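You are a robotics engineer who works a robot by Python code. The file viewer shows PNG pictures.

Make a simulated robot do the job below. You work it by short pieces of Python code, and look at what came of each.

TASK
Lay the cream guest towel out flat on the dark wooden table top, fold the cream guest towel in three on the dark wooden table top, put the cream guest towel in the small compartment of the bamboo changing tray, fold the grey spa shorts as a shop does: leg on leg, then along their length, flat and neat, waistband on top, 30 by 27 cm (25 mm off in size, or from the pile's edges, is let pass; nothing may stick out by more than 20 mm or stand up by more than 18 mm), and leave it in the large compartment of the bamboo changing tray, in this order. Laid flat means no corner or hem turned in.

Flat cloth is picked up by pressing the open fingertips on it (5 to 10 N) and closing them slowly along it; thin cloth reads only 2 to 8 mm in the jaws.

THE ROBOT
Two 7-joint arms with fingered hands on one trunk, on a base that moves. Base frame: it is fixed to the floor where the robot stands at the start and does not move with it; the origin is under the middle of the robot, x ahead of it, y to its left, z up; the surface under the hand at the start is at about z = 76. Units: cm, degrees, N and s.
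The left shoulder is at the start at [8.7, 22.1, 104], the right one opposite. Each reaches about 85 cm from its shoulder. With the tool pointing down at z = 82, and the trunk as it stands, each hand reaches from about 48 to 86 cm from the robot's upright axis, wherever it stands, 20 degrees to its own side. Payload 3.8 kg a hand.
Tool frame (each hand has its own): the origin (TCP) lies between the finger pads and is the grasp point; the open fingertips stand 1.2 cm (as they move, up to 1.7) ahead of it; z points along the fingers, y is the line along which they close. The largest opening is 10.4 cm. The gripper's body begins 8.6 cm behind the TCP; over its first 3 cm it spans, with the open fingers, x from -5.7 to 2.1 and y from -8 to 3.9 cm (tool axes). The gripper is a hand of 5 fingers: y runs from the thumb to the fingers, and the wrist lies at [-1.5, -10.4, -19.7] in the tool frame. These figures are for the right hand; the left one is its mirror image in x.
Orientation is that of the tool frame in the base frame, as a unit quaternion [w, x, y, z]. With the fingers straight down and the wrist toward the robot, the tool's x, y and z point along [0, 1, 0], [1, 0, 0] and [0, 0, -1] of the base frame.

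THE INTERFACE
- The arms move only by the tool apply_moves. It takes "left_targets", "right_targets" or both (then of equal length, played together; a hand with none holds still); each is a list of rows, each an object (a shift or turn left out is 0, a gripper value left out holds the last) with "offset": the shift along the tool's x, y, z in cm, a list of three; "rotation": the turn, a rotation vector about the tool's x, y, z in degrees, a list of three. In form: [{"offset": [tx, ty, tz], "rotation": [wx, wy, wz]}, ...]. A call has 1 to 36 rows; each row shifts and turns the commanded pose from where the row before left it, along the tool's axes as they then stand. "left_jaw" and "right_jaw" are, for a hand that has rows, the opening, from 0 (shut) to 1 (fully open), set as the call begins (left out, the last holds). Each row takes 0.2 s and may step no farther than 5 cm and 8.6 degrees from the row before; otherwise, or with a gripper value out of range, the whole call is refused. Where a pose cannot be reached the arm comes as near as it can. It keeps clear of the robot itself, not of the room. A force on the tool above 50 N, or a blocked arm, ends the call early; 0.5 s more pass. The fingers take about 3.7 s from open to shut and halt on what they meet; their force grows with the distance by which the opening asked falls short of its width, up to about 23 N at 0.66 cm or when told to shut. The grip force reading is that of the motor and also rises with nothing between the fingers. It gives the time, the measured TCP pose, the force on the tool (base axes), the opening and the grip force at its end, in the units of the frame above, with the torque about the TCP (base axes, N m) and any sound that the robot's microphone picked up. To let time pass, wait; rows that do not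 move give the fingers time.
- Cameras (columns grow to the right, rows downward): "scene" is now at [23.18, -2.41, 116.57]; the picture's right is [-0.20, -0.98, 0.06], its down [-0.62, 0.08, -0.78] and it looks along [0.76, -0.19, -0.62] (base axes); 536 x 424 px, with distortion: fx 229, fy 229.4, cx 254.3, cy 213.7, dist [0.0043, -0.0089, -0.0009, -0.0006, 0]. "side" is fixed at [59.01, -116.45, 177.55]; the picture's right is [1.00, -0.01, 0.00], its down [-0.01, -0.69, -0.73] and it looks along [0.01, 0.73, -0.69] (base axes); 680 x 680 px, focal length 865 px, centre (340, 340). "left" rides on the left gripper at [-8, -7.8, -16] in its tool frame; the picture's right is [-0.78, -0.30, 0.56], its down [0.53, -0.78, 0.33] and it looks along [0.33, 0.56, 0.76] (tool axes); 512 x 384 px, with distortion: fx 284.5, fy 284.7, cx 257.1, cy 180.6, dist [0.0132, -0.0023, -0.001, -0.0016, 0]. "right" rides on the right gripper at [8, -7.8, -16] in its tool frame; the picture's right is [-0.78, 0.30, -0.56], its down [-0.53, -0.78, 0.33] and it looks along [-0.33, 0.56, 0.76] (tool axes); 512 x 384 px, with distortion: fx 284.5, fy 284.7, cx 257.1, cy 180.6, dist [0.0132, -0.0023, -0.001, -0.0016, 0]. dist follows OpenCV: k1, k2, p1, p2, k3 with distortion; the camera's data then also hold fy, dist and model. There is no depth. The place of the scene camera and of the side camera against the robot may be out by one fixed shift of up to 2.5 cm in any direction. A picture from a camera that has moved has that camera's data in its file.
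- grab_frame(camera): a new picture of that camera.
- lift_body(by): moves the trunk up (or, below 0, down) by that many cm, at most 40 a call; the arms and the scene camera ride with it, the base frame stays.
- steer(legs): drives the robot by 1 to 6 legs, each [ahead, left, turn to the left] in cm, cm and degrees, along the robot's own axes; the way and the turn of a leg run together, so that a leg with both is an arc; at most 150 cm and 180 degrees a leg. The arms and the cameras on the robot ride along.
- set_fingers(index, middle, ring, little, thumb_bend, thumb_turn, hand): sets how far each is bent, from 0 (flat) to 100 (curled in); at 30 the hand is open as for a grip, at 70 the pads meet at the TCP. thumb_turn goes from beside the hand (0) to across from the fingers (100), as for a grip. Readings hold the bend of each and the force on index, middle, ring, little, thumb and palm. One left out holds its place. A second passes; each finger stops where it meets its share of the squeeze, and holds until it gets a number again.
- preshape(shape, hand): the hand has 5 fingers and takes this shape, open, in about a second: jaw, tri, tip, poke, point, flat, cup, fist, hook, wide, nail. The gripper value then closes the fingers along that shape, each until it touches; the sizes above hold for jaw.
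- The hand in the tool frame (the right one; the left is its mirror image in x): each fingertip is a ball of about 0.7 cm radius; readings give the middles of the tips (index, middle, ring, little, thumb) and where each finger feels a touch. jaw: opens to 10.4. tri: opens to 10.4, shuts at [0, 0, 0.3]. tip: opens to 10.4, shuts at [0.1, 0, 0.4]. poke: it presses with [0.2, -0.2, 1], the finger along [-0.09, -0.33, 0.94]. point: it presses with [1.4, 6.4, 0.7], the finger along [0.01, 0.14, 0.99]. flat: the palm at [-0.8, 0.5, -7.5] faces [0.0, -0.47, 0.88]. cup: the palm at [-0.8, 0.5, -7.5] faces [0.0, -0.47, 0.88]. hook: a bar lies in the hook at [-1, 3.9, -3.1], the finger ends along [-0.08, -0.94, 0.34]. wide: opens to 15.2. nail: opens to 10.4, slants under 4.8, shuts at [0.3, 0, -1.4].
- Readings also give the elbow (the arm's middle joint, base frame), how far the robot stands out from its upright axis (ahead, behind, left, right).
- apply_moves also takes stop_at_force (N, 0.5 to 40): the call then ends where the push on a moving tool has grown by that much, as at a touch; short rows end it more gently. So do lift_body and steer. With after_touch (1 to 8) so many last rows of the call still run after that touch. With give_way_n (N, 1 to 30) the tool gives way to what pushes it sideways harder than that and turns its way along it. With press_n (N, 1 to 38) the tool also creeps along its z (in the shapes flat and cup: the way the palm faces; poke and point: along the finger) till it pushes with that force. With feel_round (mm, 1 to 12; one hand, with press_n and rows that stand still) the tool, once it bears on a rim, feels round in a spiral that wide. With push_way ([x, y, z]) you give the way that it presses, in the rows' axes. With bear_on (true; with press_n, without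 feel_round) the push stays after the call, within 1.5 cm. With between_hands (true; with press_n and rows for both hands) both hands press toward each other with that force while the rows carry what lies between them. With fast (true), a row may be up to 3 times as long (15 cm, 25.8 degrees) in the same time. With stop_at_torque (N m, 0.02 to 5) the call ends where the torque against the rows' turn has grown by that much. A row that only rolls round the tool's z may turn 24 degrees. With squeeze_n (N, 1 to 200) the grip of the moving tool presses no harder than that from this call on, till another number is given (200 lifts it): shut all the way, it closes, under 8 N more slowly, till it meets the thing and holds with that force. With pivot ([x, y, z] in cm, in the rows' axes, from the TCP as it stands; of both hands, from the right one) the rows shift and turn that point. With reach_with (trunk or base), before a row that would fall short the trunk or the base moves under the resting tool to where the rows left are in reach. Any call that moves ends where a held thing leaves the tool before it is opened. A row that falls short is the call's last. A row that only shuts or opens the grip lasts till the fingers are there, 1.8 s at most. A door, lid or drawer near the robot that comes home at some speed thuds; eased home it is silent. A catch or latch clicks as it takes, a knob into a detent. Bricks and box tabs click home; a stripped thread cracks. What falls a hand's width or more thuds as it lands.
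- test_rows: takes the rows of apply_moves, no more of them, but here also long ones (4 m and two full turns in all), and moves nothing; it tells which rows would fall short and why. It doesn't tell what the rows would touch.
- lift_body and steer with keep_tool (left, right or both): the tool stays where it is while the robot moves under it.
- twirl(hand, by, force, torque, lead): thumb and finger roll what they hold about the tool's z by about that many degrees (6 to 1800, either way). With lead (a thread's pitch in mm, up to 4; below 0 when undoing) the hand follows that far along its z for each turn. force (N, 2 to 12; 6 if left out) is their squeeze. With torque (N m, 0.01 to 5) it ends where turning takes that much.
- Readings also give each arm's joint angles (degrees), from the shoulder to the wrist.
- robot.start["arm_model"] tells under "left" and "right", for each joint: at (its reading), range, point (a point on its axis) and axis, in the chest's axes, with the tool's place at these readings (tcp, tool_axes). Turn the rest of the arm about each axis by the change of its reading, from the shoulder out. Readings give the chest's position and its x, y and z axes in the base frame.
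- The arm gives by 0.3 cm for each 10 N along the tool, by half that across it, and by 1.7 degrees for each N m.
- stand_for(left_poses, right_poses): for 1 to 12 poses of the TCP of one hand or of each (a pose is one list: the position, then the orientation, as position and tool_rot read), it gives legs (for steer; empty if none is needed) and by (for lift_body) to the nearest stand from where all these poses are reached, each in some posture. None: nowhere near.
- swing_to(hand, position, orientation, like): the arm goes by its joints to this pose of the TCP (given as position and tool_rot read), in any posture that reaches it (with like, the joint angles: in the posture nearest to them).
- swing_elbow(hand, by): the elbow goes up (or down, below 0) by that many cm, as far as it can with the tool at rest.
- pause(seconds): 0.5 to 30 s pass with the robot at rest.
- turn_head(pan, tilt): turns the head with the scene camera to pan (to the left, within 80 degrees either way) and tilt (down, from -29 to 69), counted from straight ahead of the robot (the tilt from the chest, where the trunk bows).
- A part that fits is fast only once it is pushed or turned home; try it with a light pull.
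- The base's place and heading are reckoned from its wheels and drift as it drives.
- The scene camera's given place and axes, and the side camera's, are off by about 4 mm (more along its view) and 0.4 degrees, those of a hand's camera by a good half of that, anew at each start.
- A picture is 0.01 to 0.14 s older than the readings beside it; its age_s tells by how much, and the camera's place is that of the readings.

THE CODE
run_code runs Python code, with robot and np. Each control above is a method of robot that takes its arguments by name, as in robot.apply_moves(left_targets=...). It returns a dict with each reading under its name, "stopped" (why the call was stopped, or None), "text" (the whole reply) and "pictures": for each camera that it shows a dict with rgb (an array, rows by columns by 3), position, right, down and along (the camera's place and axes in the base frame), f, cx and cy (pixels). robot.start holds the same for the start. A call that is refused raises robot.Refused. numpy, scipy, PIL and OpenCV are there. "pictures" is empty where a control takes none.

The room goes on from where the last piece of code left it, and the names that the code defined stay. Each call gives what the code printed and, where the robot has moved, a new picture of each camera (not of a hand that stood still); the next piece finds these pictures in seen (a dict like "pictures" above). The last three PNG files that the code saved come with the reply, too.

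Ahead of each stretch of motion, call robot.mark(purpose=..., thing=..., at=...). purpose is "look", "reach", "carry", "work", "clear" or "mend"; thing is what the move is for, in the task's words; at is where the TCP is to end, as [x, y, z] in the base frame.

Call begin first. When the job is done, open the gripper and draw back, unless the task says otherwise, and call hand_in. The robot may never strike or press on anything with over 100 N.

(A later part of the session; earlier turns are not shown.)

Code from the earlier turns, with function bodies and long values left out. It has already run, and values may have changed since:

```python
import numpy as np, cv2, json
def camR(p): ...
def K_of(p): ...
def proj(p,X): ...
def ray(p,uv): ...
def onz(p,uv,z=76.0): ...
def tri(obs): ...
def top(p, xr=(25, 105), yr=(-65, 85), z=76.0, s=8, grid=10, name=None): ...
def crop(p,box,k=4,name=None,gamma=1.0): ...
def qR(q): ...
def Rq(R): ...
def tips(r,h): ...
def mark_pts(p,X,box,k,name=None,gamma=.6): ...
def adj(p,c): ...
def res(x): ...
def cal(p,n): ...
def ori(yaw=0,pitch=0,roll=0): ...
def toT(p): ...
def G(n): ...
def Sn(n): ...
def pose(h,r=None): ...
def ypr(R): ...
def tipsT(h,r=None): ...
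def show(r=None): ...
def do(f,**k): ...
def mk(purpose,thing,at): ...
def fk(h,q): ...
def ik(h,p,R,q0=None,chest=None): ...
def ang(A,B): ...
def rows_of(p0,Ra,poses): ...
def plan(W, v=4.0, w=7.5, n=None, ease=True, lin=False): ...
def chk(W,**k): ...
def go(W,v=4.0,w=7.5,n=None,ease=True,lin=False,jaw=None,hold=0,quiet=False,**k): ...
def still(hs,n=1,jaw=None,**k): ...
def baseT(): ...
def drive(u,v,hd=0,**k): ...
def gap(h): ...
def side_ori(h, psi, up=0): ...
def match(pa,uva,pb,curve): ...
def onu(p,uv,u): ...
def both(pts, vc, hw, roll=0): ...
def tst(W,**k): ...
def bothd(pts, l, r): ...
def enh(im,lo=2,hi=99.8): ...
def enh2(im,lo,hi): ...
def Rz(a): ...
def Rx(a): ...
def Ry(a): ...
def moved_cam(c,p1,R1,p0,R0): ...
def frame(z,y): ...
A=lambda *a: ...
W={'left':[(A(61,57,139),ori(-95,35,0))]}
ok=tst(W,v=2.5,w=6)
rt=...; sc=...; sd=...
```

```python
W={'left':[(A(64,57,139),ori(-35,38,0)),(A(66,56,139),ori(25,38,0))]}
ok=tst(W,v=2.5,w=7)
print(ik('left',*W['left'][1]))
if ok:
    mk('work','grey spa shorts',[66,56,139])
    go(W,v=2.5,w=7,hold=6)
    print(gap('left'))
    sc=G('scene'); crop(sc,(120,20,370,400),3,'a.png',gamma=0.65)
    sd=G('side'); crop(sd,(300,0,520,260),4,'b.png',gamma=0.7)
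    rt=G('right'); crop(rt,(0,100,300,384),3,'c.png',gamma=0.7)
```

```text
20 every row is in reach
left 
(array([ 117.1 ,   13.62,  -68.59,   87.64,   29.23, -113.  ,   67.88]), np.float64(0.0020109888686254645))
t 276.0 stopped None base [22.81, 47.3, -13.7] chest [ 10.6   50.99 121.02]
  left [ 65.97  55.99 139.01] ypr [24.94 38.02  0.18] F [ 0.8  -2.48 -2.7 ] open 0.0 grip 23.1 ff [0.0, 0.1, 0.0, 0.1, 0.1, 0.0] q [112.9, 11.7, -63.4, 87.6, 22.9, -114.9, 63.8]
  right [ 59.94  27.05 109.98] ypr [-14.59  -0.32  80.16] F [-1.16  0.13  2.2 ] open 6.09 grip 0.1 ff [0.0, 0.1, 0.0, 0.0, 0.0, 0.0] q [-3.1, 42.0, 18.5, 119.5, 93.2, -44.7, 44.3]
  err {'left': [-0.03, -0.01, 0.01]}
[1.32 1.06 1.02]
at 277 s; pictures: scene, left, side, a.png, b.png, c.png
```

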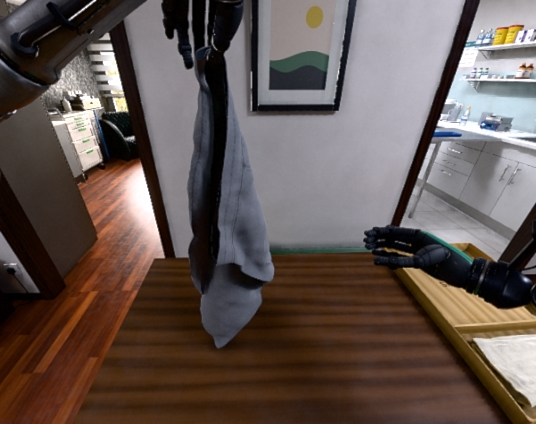

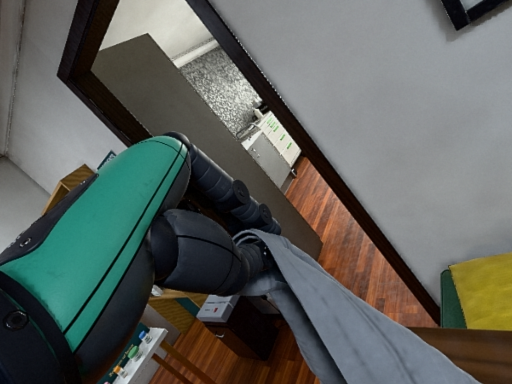

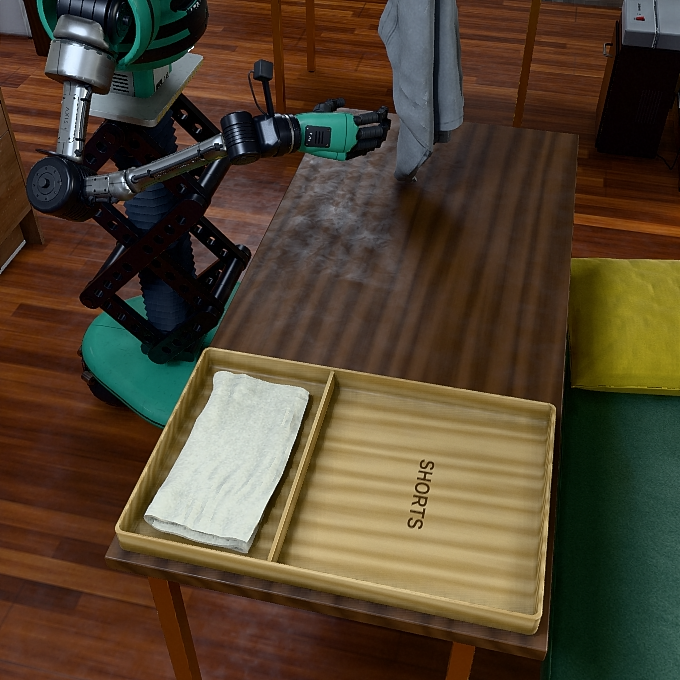

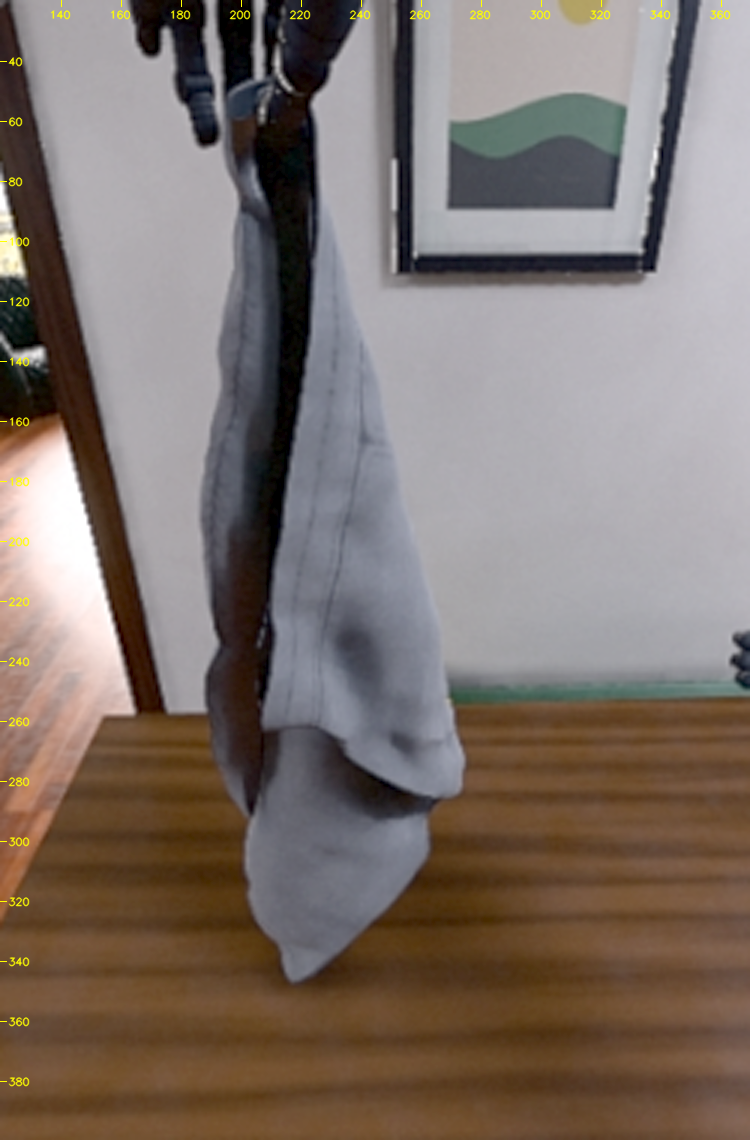

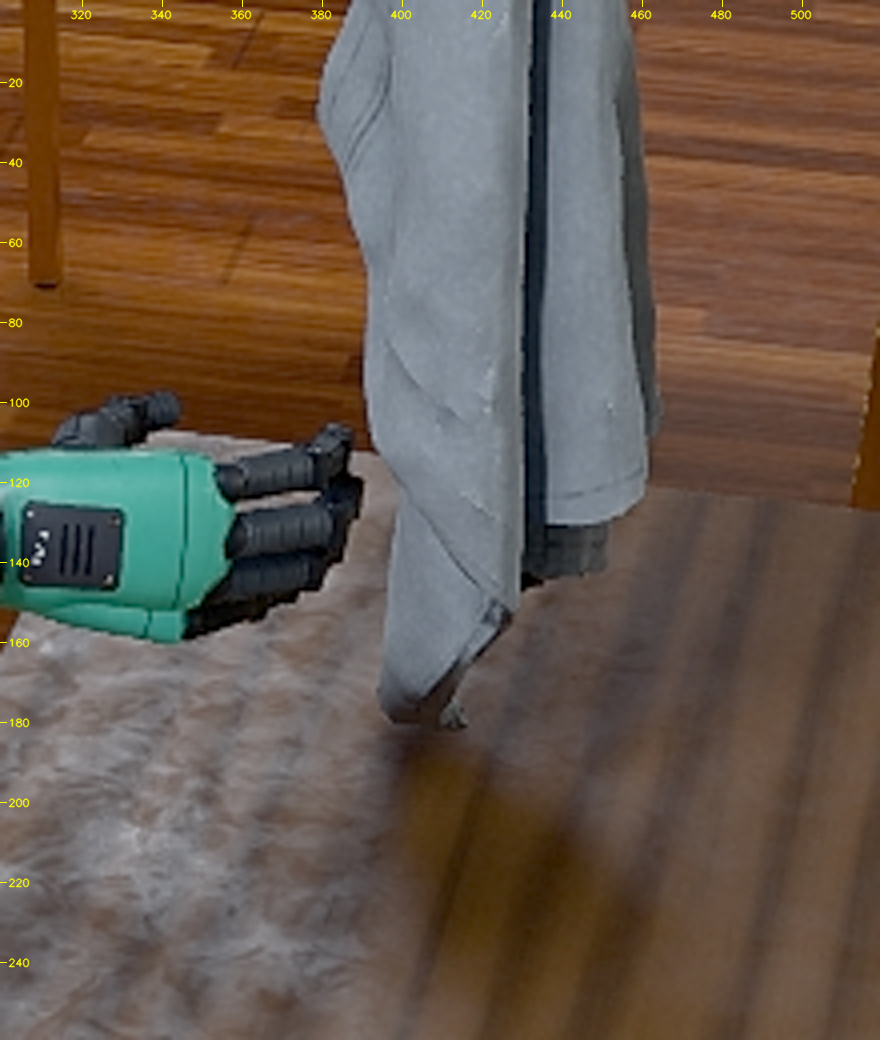

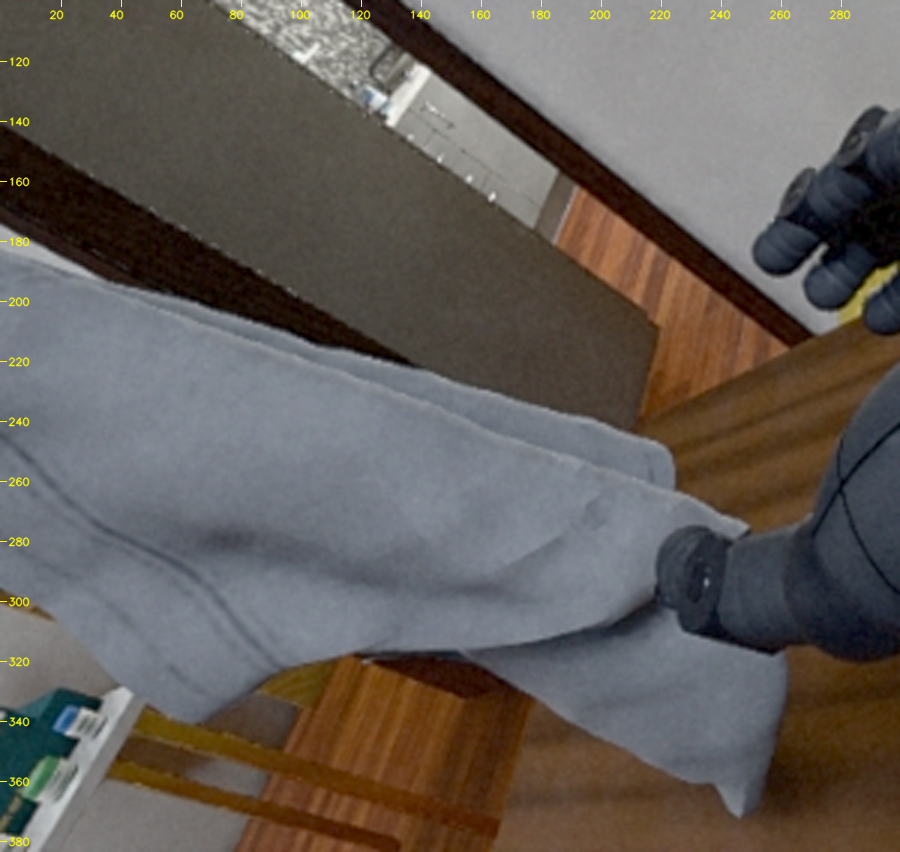

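```python
sc=G('scene'); rt=G('right'); sd=G('side')
crop(sc,(175,150,290,310),6,'a.png',gamma=0.55)
crop(rt,(0,230,160,384),6,'b.png',gamma=0.7)
print('corner',tri([(sc,(207.5,262)),(rt,(64,341))]))
print('line at side',tri([(sc,(226,262)),(rt,(93,323))]))
ctop=[(64,341),(50,336),(35,322),(20,306),(0,295)]
for uv in [(208,250),(210,230),(212,210)]: print(uv,match(sc,uv,rt,ctop))
cl=[(93,323),(75,302),(58,286),(35,276),(15,258),(0,244)]
for uv in [(227,245),(229,230),(233,205)]: print('l',uv,match(sc,uv,rt,cl))
```

```text
corner (array([ 57.23,  58.21, 109.32]), [array([0.1, 1.9]), array([-1.1, -2.6])])
line at side (array([ 59.01,  55.19, 107.95]), [array([0. , 0.4]), array([-0.3, -0.6])])
(208, 250) (array([ 57.51,  57.92, 112.15]), array([ 40.88, 327.49]))
(210, 230) (array([ 58.7 ,  57.42, 115.43]), array([ 18.89, 305.39]))
(212, 210) (array([ 59.24,  56.93, 118.17]), array([  0., 295.]))
l (227, 245) (array([ 60.26,  54.91, 111.01]), array([ 74.91, 301.92]))
l (229, 230) (array([ 61.01,  54.44, 113.79]), array([ 56.61, 285.4 ]))
l (233, 205) (array([ 61.55,  53.55, 118.55]), array([ 17.61, 260.35]))
at 278 s; pictures: a.png, b.png
```

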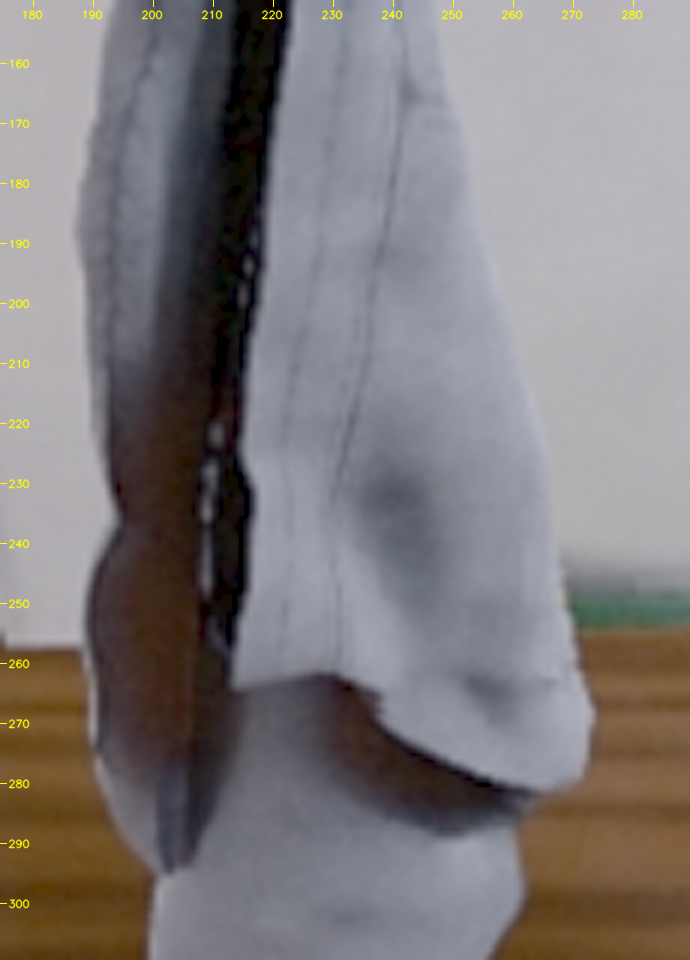

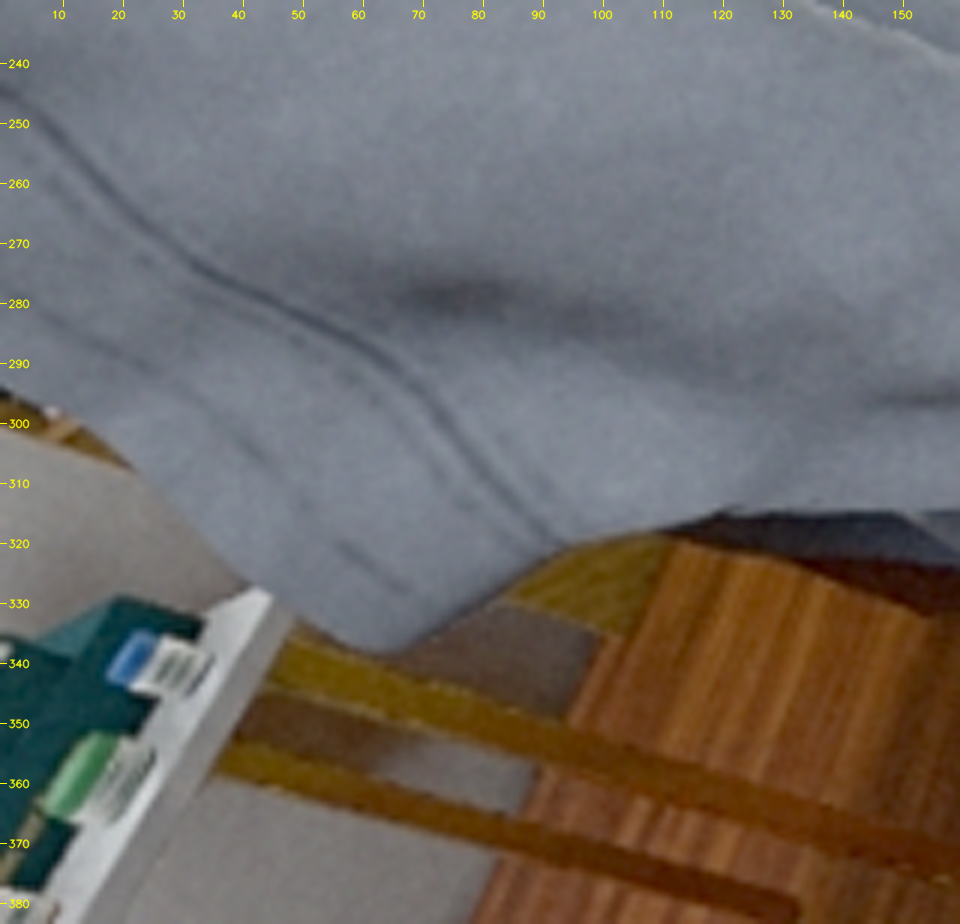

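```python
Rl=side_ori('left',-8,-35)@Rz(-15)
print(np.round(Rl,2))
if Rl[2,1]<0: Rl=side_ori('left',-8,-35)@Rz(15); print(np.round(Rl,2))
W={'left':[(A(66,54,139),Rl)]}
ok=tst(W,v=2.5,w=5)
print(ik('left',*W['left'][0]))
if ok:
    mk('work','grey spa shorts',[66,54,139])
    go(W,v=2.5,w=5,hold=8)
    print(gap('left'))
    sc=G('scene'); crop(sc,(140,20,390,400),3,'a.png',gamma=0.65)
    sd=G('side'); crop(sd,(300,0,520,260),4,'b.png',gamma=0.7)
    rt=G('right'); crop(rt,(0,100,300,384),3,'c.png',gamma=0.7)
```

```text
[[-0.58 -0.01  0.81]
 [-0.18  0.98 -0.11]
 [-0.79 -0.21 -0.57]]
[[-0.51  0.28  0.81]
 [ 0.33  0.94 -0.11]
 [-0.79  0.21 -0.57]]
14 every row is in reach
left 
(array([ 129.14,   14.37,  -84.14,   88.09,   49.16, -113.  ,  139.51]), np.float64(0.001892152007594679))
t 282.0 stopped None base [22.81, 47.3, -13.7] chest [ 10.6   50.99 121.  ]
  left [ 66.04  54.03 139.03] ypr [ 73.19  12.13 -53.94] F [ 1.17 -4.04 -2.3 ] open 0.0 grip 23.0 ff [0.0, 0.1, 0.0, 0.1, 0.0, 0.0] q [126.5, 14.1, -80.9, 88.1, 45.8, -114.7, 137.6]
  right [ 59.94  27.05 109.98] ypr [-14.59  -0.32  80.16] F [-1.55  0.04  2.2 ] open 6.09 grip 0.1 ff [0.0, 0.0, 0.1, 0.1, 0.1, 0.0] q [-3.1, 42.1, 18.5, 119.6, 93.2, -44.7, 44.4]
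  err {'left': [0.04, 0.03, 0.03]}
[1.32 1.06 1.02]
at 282 s; pictures: scene, left, side, a.png, b.png, c.png
```

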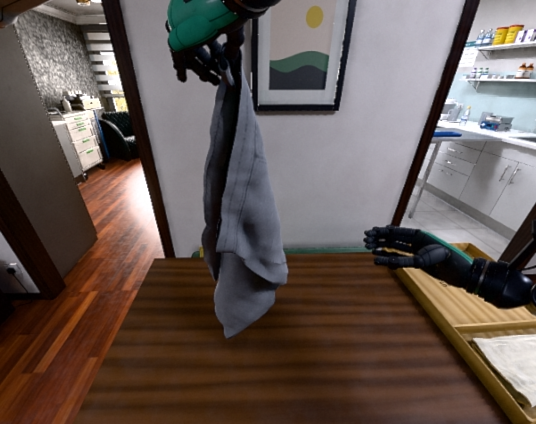

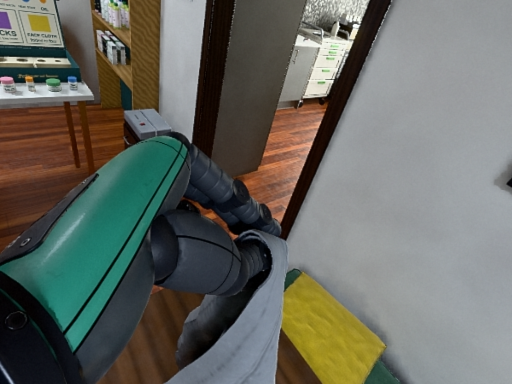

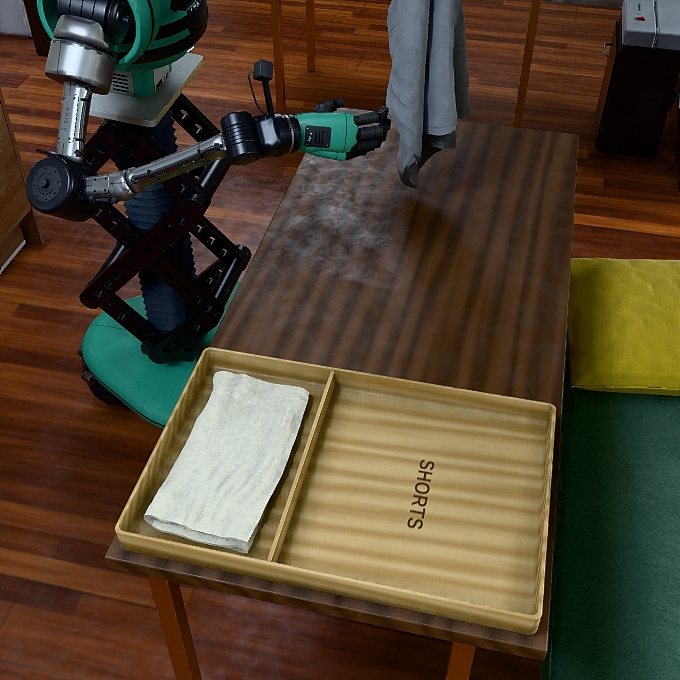

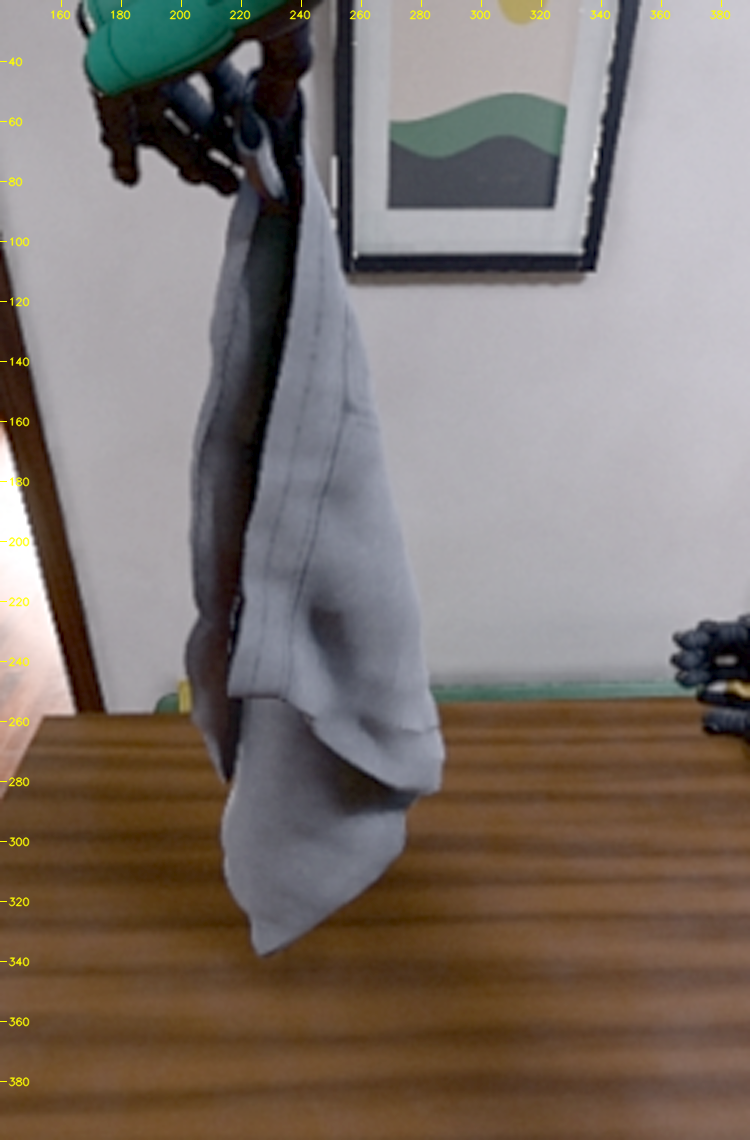

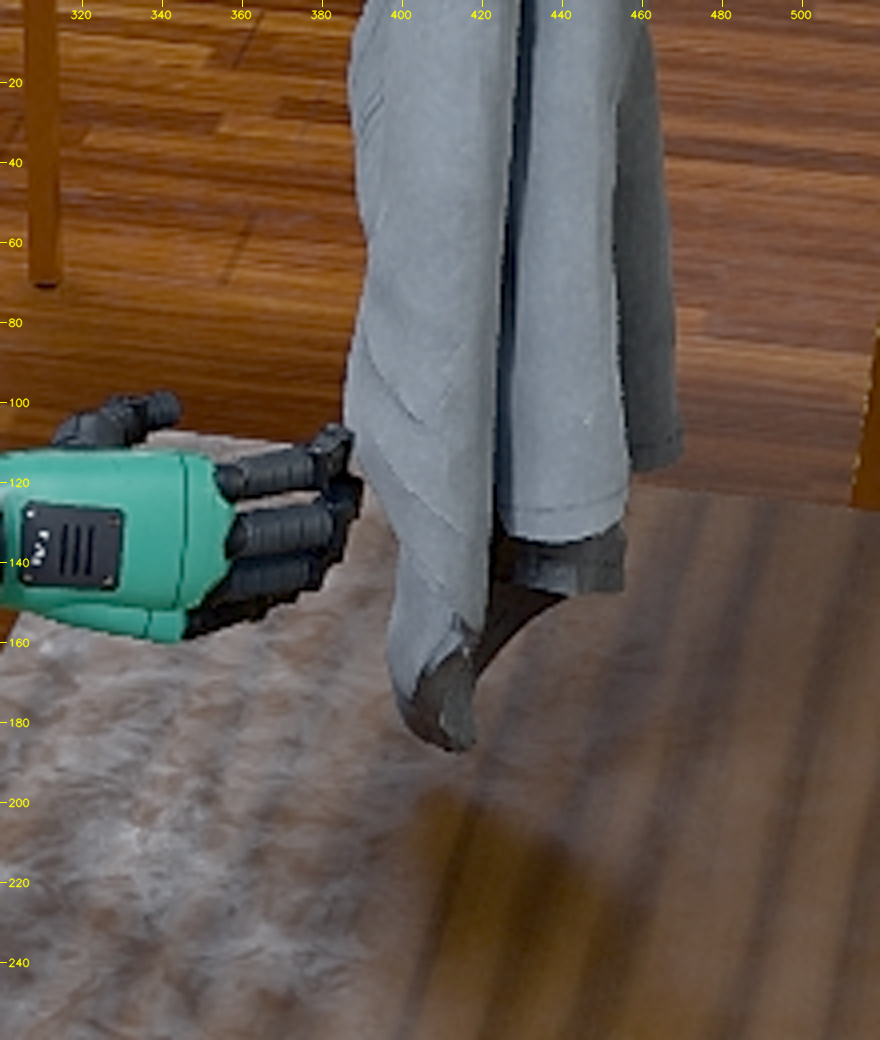

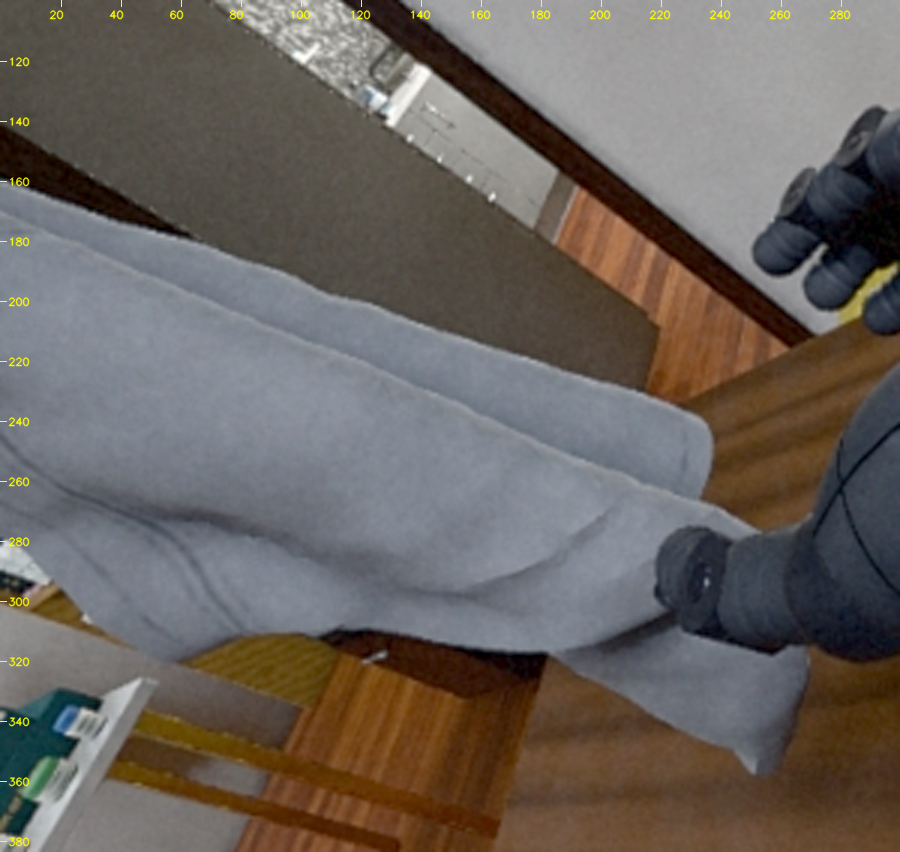

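```python
W={'left':[(A(60,54,139),ori(-45,38,-10)),(A(48,50,140),ori(-135,38,0))],
   'right':[(A(64,30,110),side_ori('right',100,5)),(A(66,39,109),side_ori('right',132,18))]}
ok=tst(W,v=2.5,w=6.5)
for h in W: print(h,*[np.round(x) for x in ik(h,*W[h][1])])
if ok:
    mk('reach','grey spa shorts',[66,39,109])
    go(W,v=2.5,w=6.5,hold=6)
    print(gap('left'))
    sc=G('scene'); crop(sc,(140,20,390,400),3,'a.png',gamma=0.65)
    sd=G('side'); crop(sd,(270,0,490,260),4,'b.png',gamma=0.7)
    rt=G('right'); crop(rt,(0,50,400,384),2.5,'c.png',gamma=0.7)
```

```text
32 every row is in reach
left 
left [ 147.   23. -145.   75.  162. -113.  170.] 51.0
right [  53.   10.    3.   42.  109. -102.   15.] 0.0
t 289.8 stopped None base [22.81, 47.3, -13.7] chest [ 10.58  50.99 121.06]
  left [ 48.02  49.95 139.83] ypr [-135.08   37.88    0.24] F [-0.65  0.98 -2.4 ] open 0.0 grip 23.5 ff [0.0, 0.0, 0.1, 0.0, 0.0, 0.0] q [102.2, 10.7, -41.7, 57.3, 147.8, -104.4, -46.9]
  right [ 66.1   38.89 108.93] ypr [ 41.71  -0.22 107.79] F [-2.12  1.14  3.6 ] open 6.06 grip 0.2 ff [0.0, 0.1, 0.0, 0.0, 0.0, 0.0] q [53.8, 15.5, -11.4, 41.6, 122.9, -97.4, 12.8]
  err {'left': [0.02, -0.05, -0.17], 'right': [0.1, -0.11, -0.07]}
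[1.1  1.08 0.95]
at 291 s; pictures: scene, right, left, side, a.png, b.png, c.png
```

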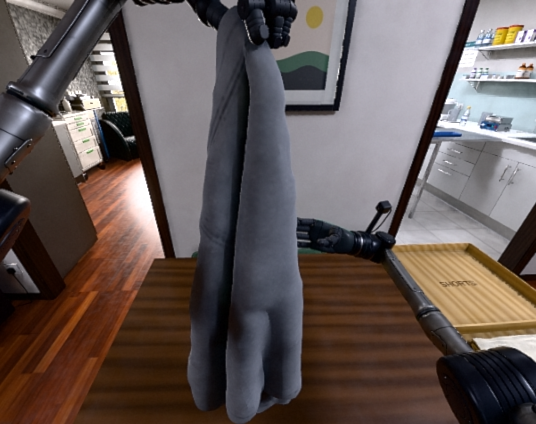

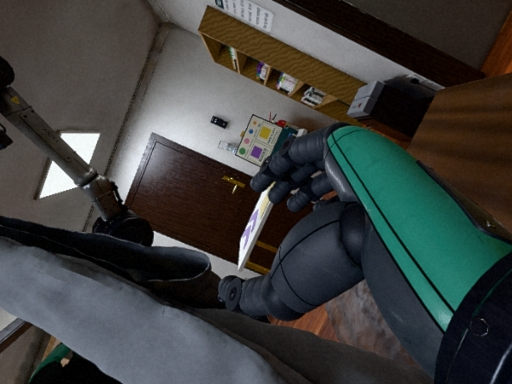

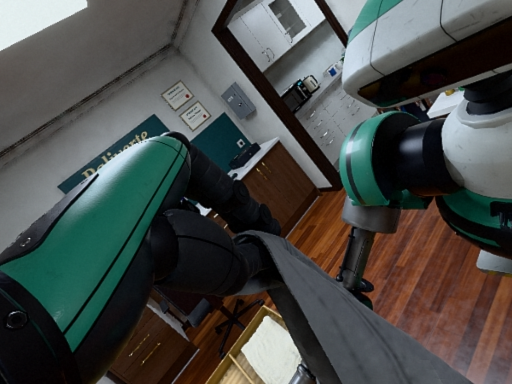

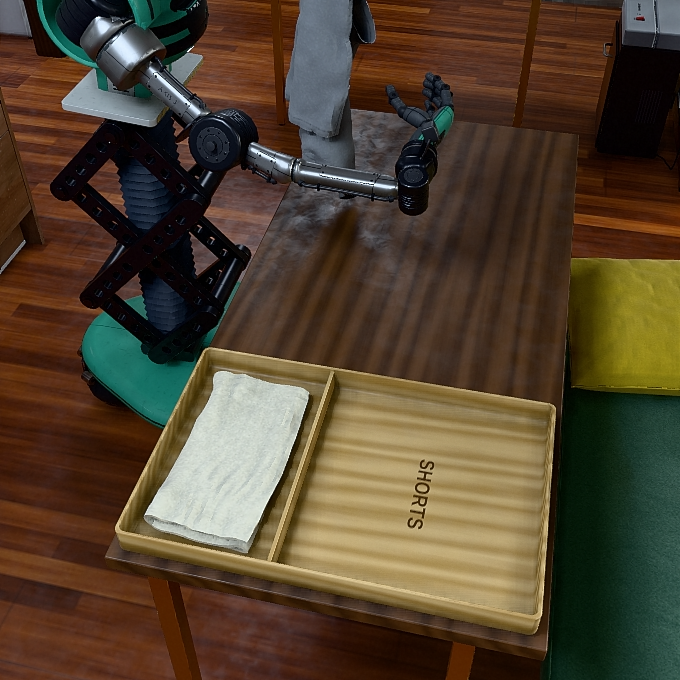

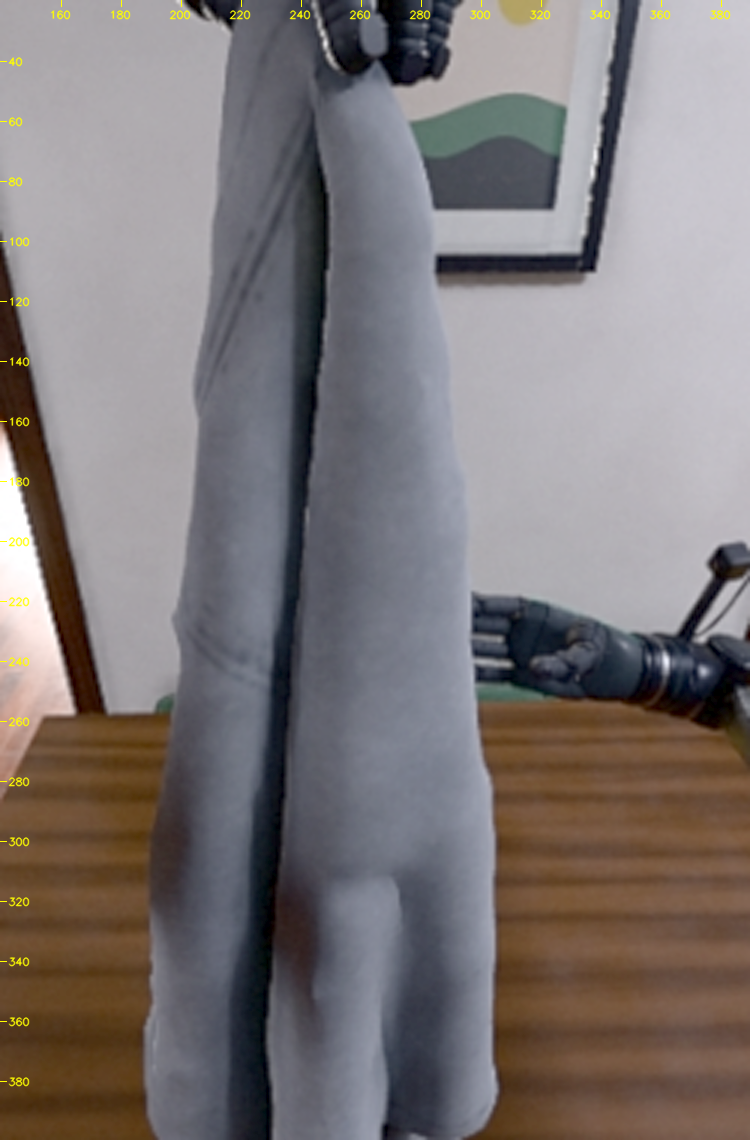

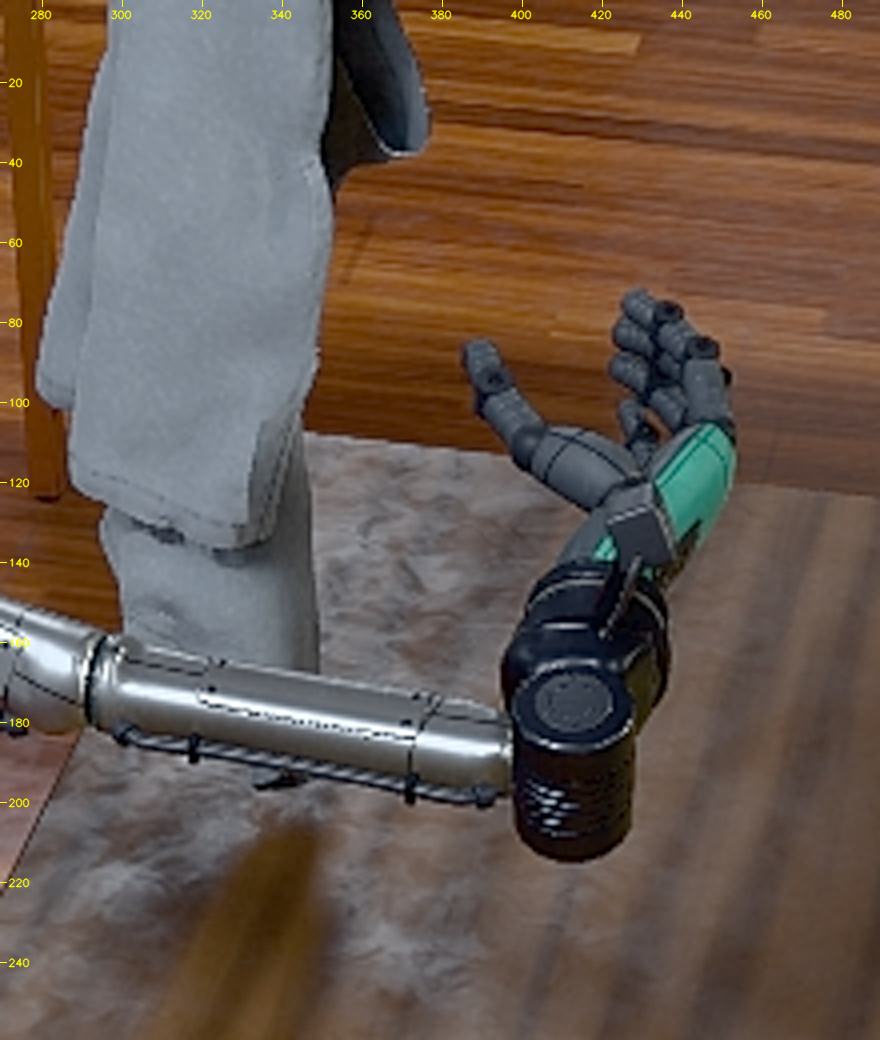

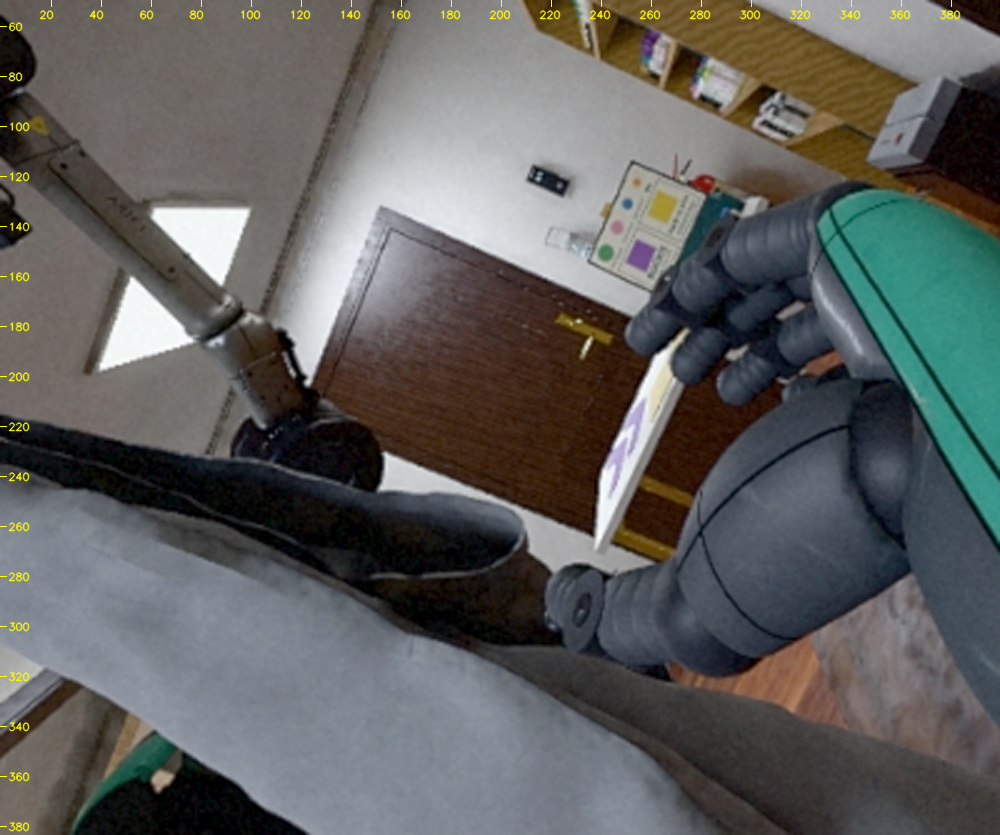

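```python
sd=G('side'); rt=G('right')
crop(sd,(335,0,395,60),14,'a.png',gamma=0.6)
crop(rt,(60,210,240,320),6,'b.png',gamma=0.45)
co=[(0,215),(40,220),(95,232),(135,243),(170,247),(195,248),(208,255),(209,266),(198,278)]
ci=[(198,278),(165,279),(137,280),(115,268),(80,254),(40,240),(0,227)]
for uv in [(375,37),(377,28),(374,15),(368,1)]: print('o',uv,match(sd,uv,rt,co))
for uv in [(367,38),(362,29),(358,17),(354,4)]: print('i',uv,match(sd,uv,rt,ci))
```

```text
o (375, 37) (array([ 56.89,  52.73, 110.65]), array([206.3 , 254.09]))
o (377, 28) (array([ 57.62,  50.42, 113.4 ]), array([182.56, 247.5 ]))
o (374, 15) (array([ 57.26,  49.07, 116.27]), array([152.41, 244.99]))
o (368, 1) (array([ 55.52,  52.1 , 117.37]), array([146.78, 244.35]))
i (367, 38) (array([ 57.29,  43.08, 114.72]), array([145.72, 279.69]))
i (362, 29) (array([ 56.11,  44.38, 115.62]), array([136.56, 279.76]))
i (358, 17) (array([ 54.98,  46.26, 116.84]), array([127.93, 275.06]))
i (354, 4) (array([ 53.81,  48.23, 118.2 ]), array([119.31, 270.35]))
at 295 s; pictures: a.png, b.png
```

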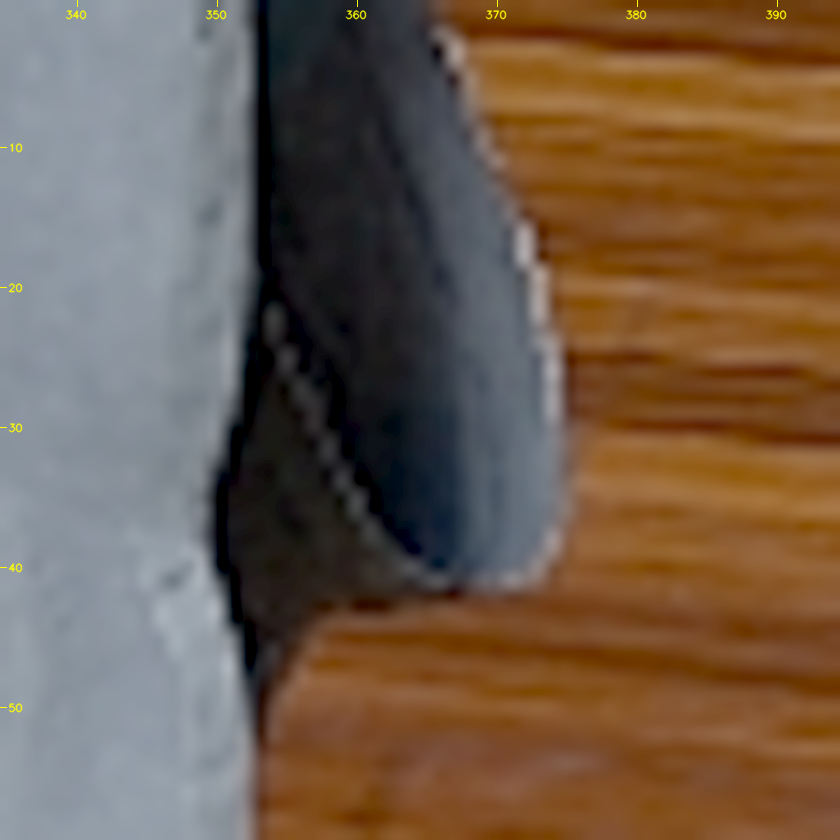

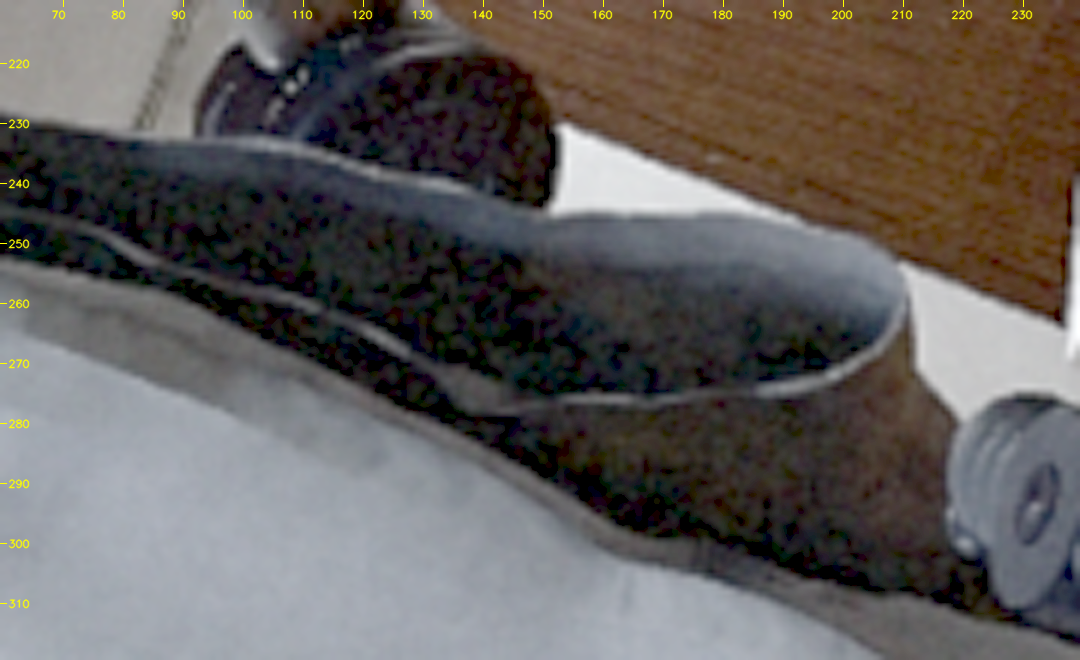

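```python
print(tri([(sd,(371,41)),(rt,(210,260))]))
rt0=rt; sd0=sd
Rr=side_ori('right',150,5)
W={'right':[(A(60.5,49.5,112.3),Rr)]}
ok=tst(W,v=2.0,w=5)
print(*[np.round(x) for x in ik('right',A(53,53.3,113),Rr)])
if ok:
    mk('reach','grey spa shorts',[60.5,49.5,112.3])
    go(W,v=2.0,w=5,hold=2)
    sd=G('side'); rt=G('right')
    crop(sd,(325,0,435,90),8,'a.png',gamma=0.6)
    crop(rt,(60,130,340,340),4,'b.png',gamma=0.45)
    print(tipsT('right'))
```

```text
(array([ 56.26,  52.75, 109.89]), [array([ 0.6, -0.4]), array([0.2, 1. ])])
9 every row is in reach
right 
[ 44.  11. -22.  79. 118. -90.  25.] 0.0
t 300.5 stopped None base [22.81, 47.3, -13.8] chest [ 10.59  50.98 121.01]
  left [ 48.01  49.95 139.84] ypr [-135.08   37.88    0.24] F [-0.91  0.81 -2.3 ] open 0.0 grip 23.2 ff [0.1, 0.0, 0.1, 0.1, 0.1, 0.1] q [102.4, 10.7, -41.7, 57.2, 147.8, -104.4, -46.9]
  right [ 60.48  49.54 112.37] ypr [59.85  0.1  95.19] F [-1.64  0.84  2.9 ] open 6.06 grip 0.2 ff [0.1, 0.0, 0.0, 0.1, 0.0, 0.0] q [60.4, 11.5, -28.8, 49.9, 125.8, -98.4, 12.7]
  err {'right': [-0.02, 0.04, 0.07]}
[[ 62.06  52.99 112.98]
 [ 61.99  53.04 111.31]
 [ 62.23  53.06 109.65]
 [ 63.17  52.62 107.97]
 [ 58.28  46.31 112.39]]
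at 301 s; pictures: scene, right, side, a.png, b.png
```

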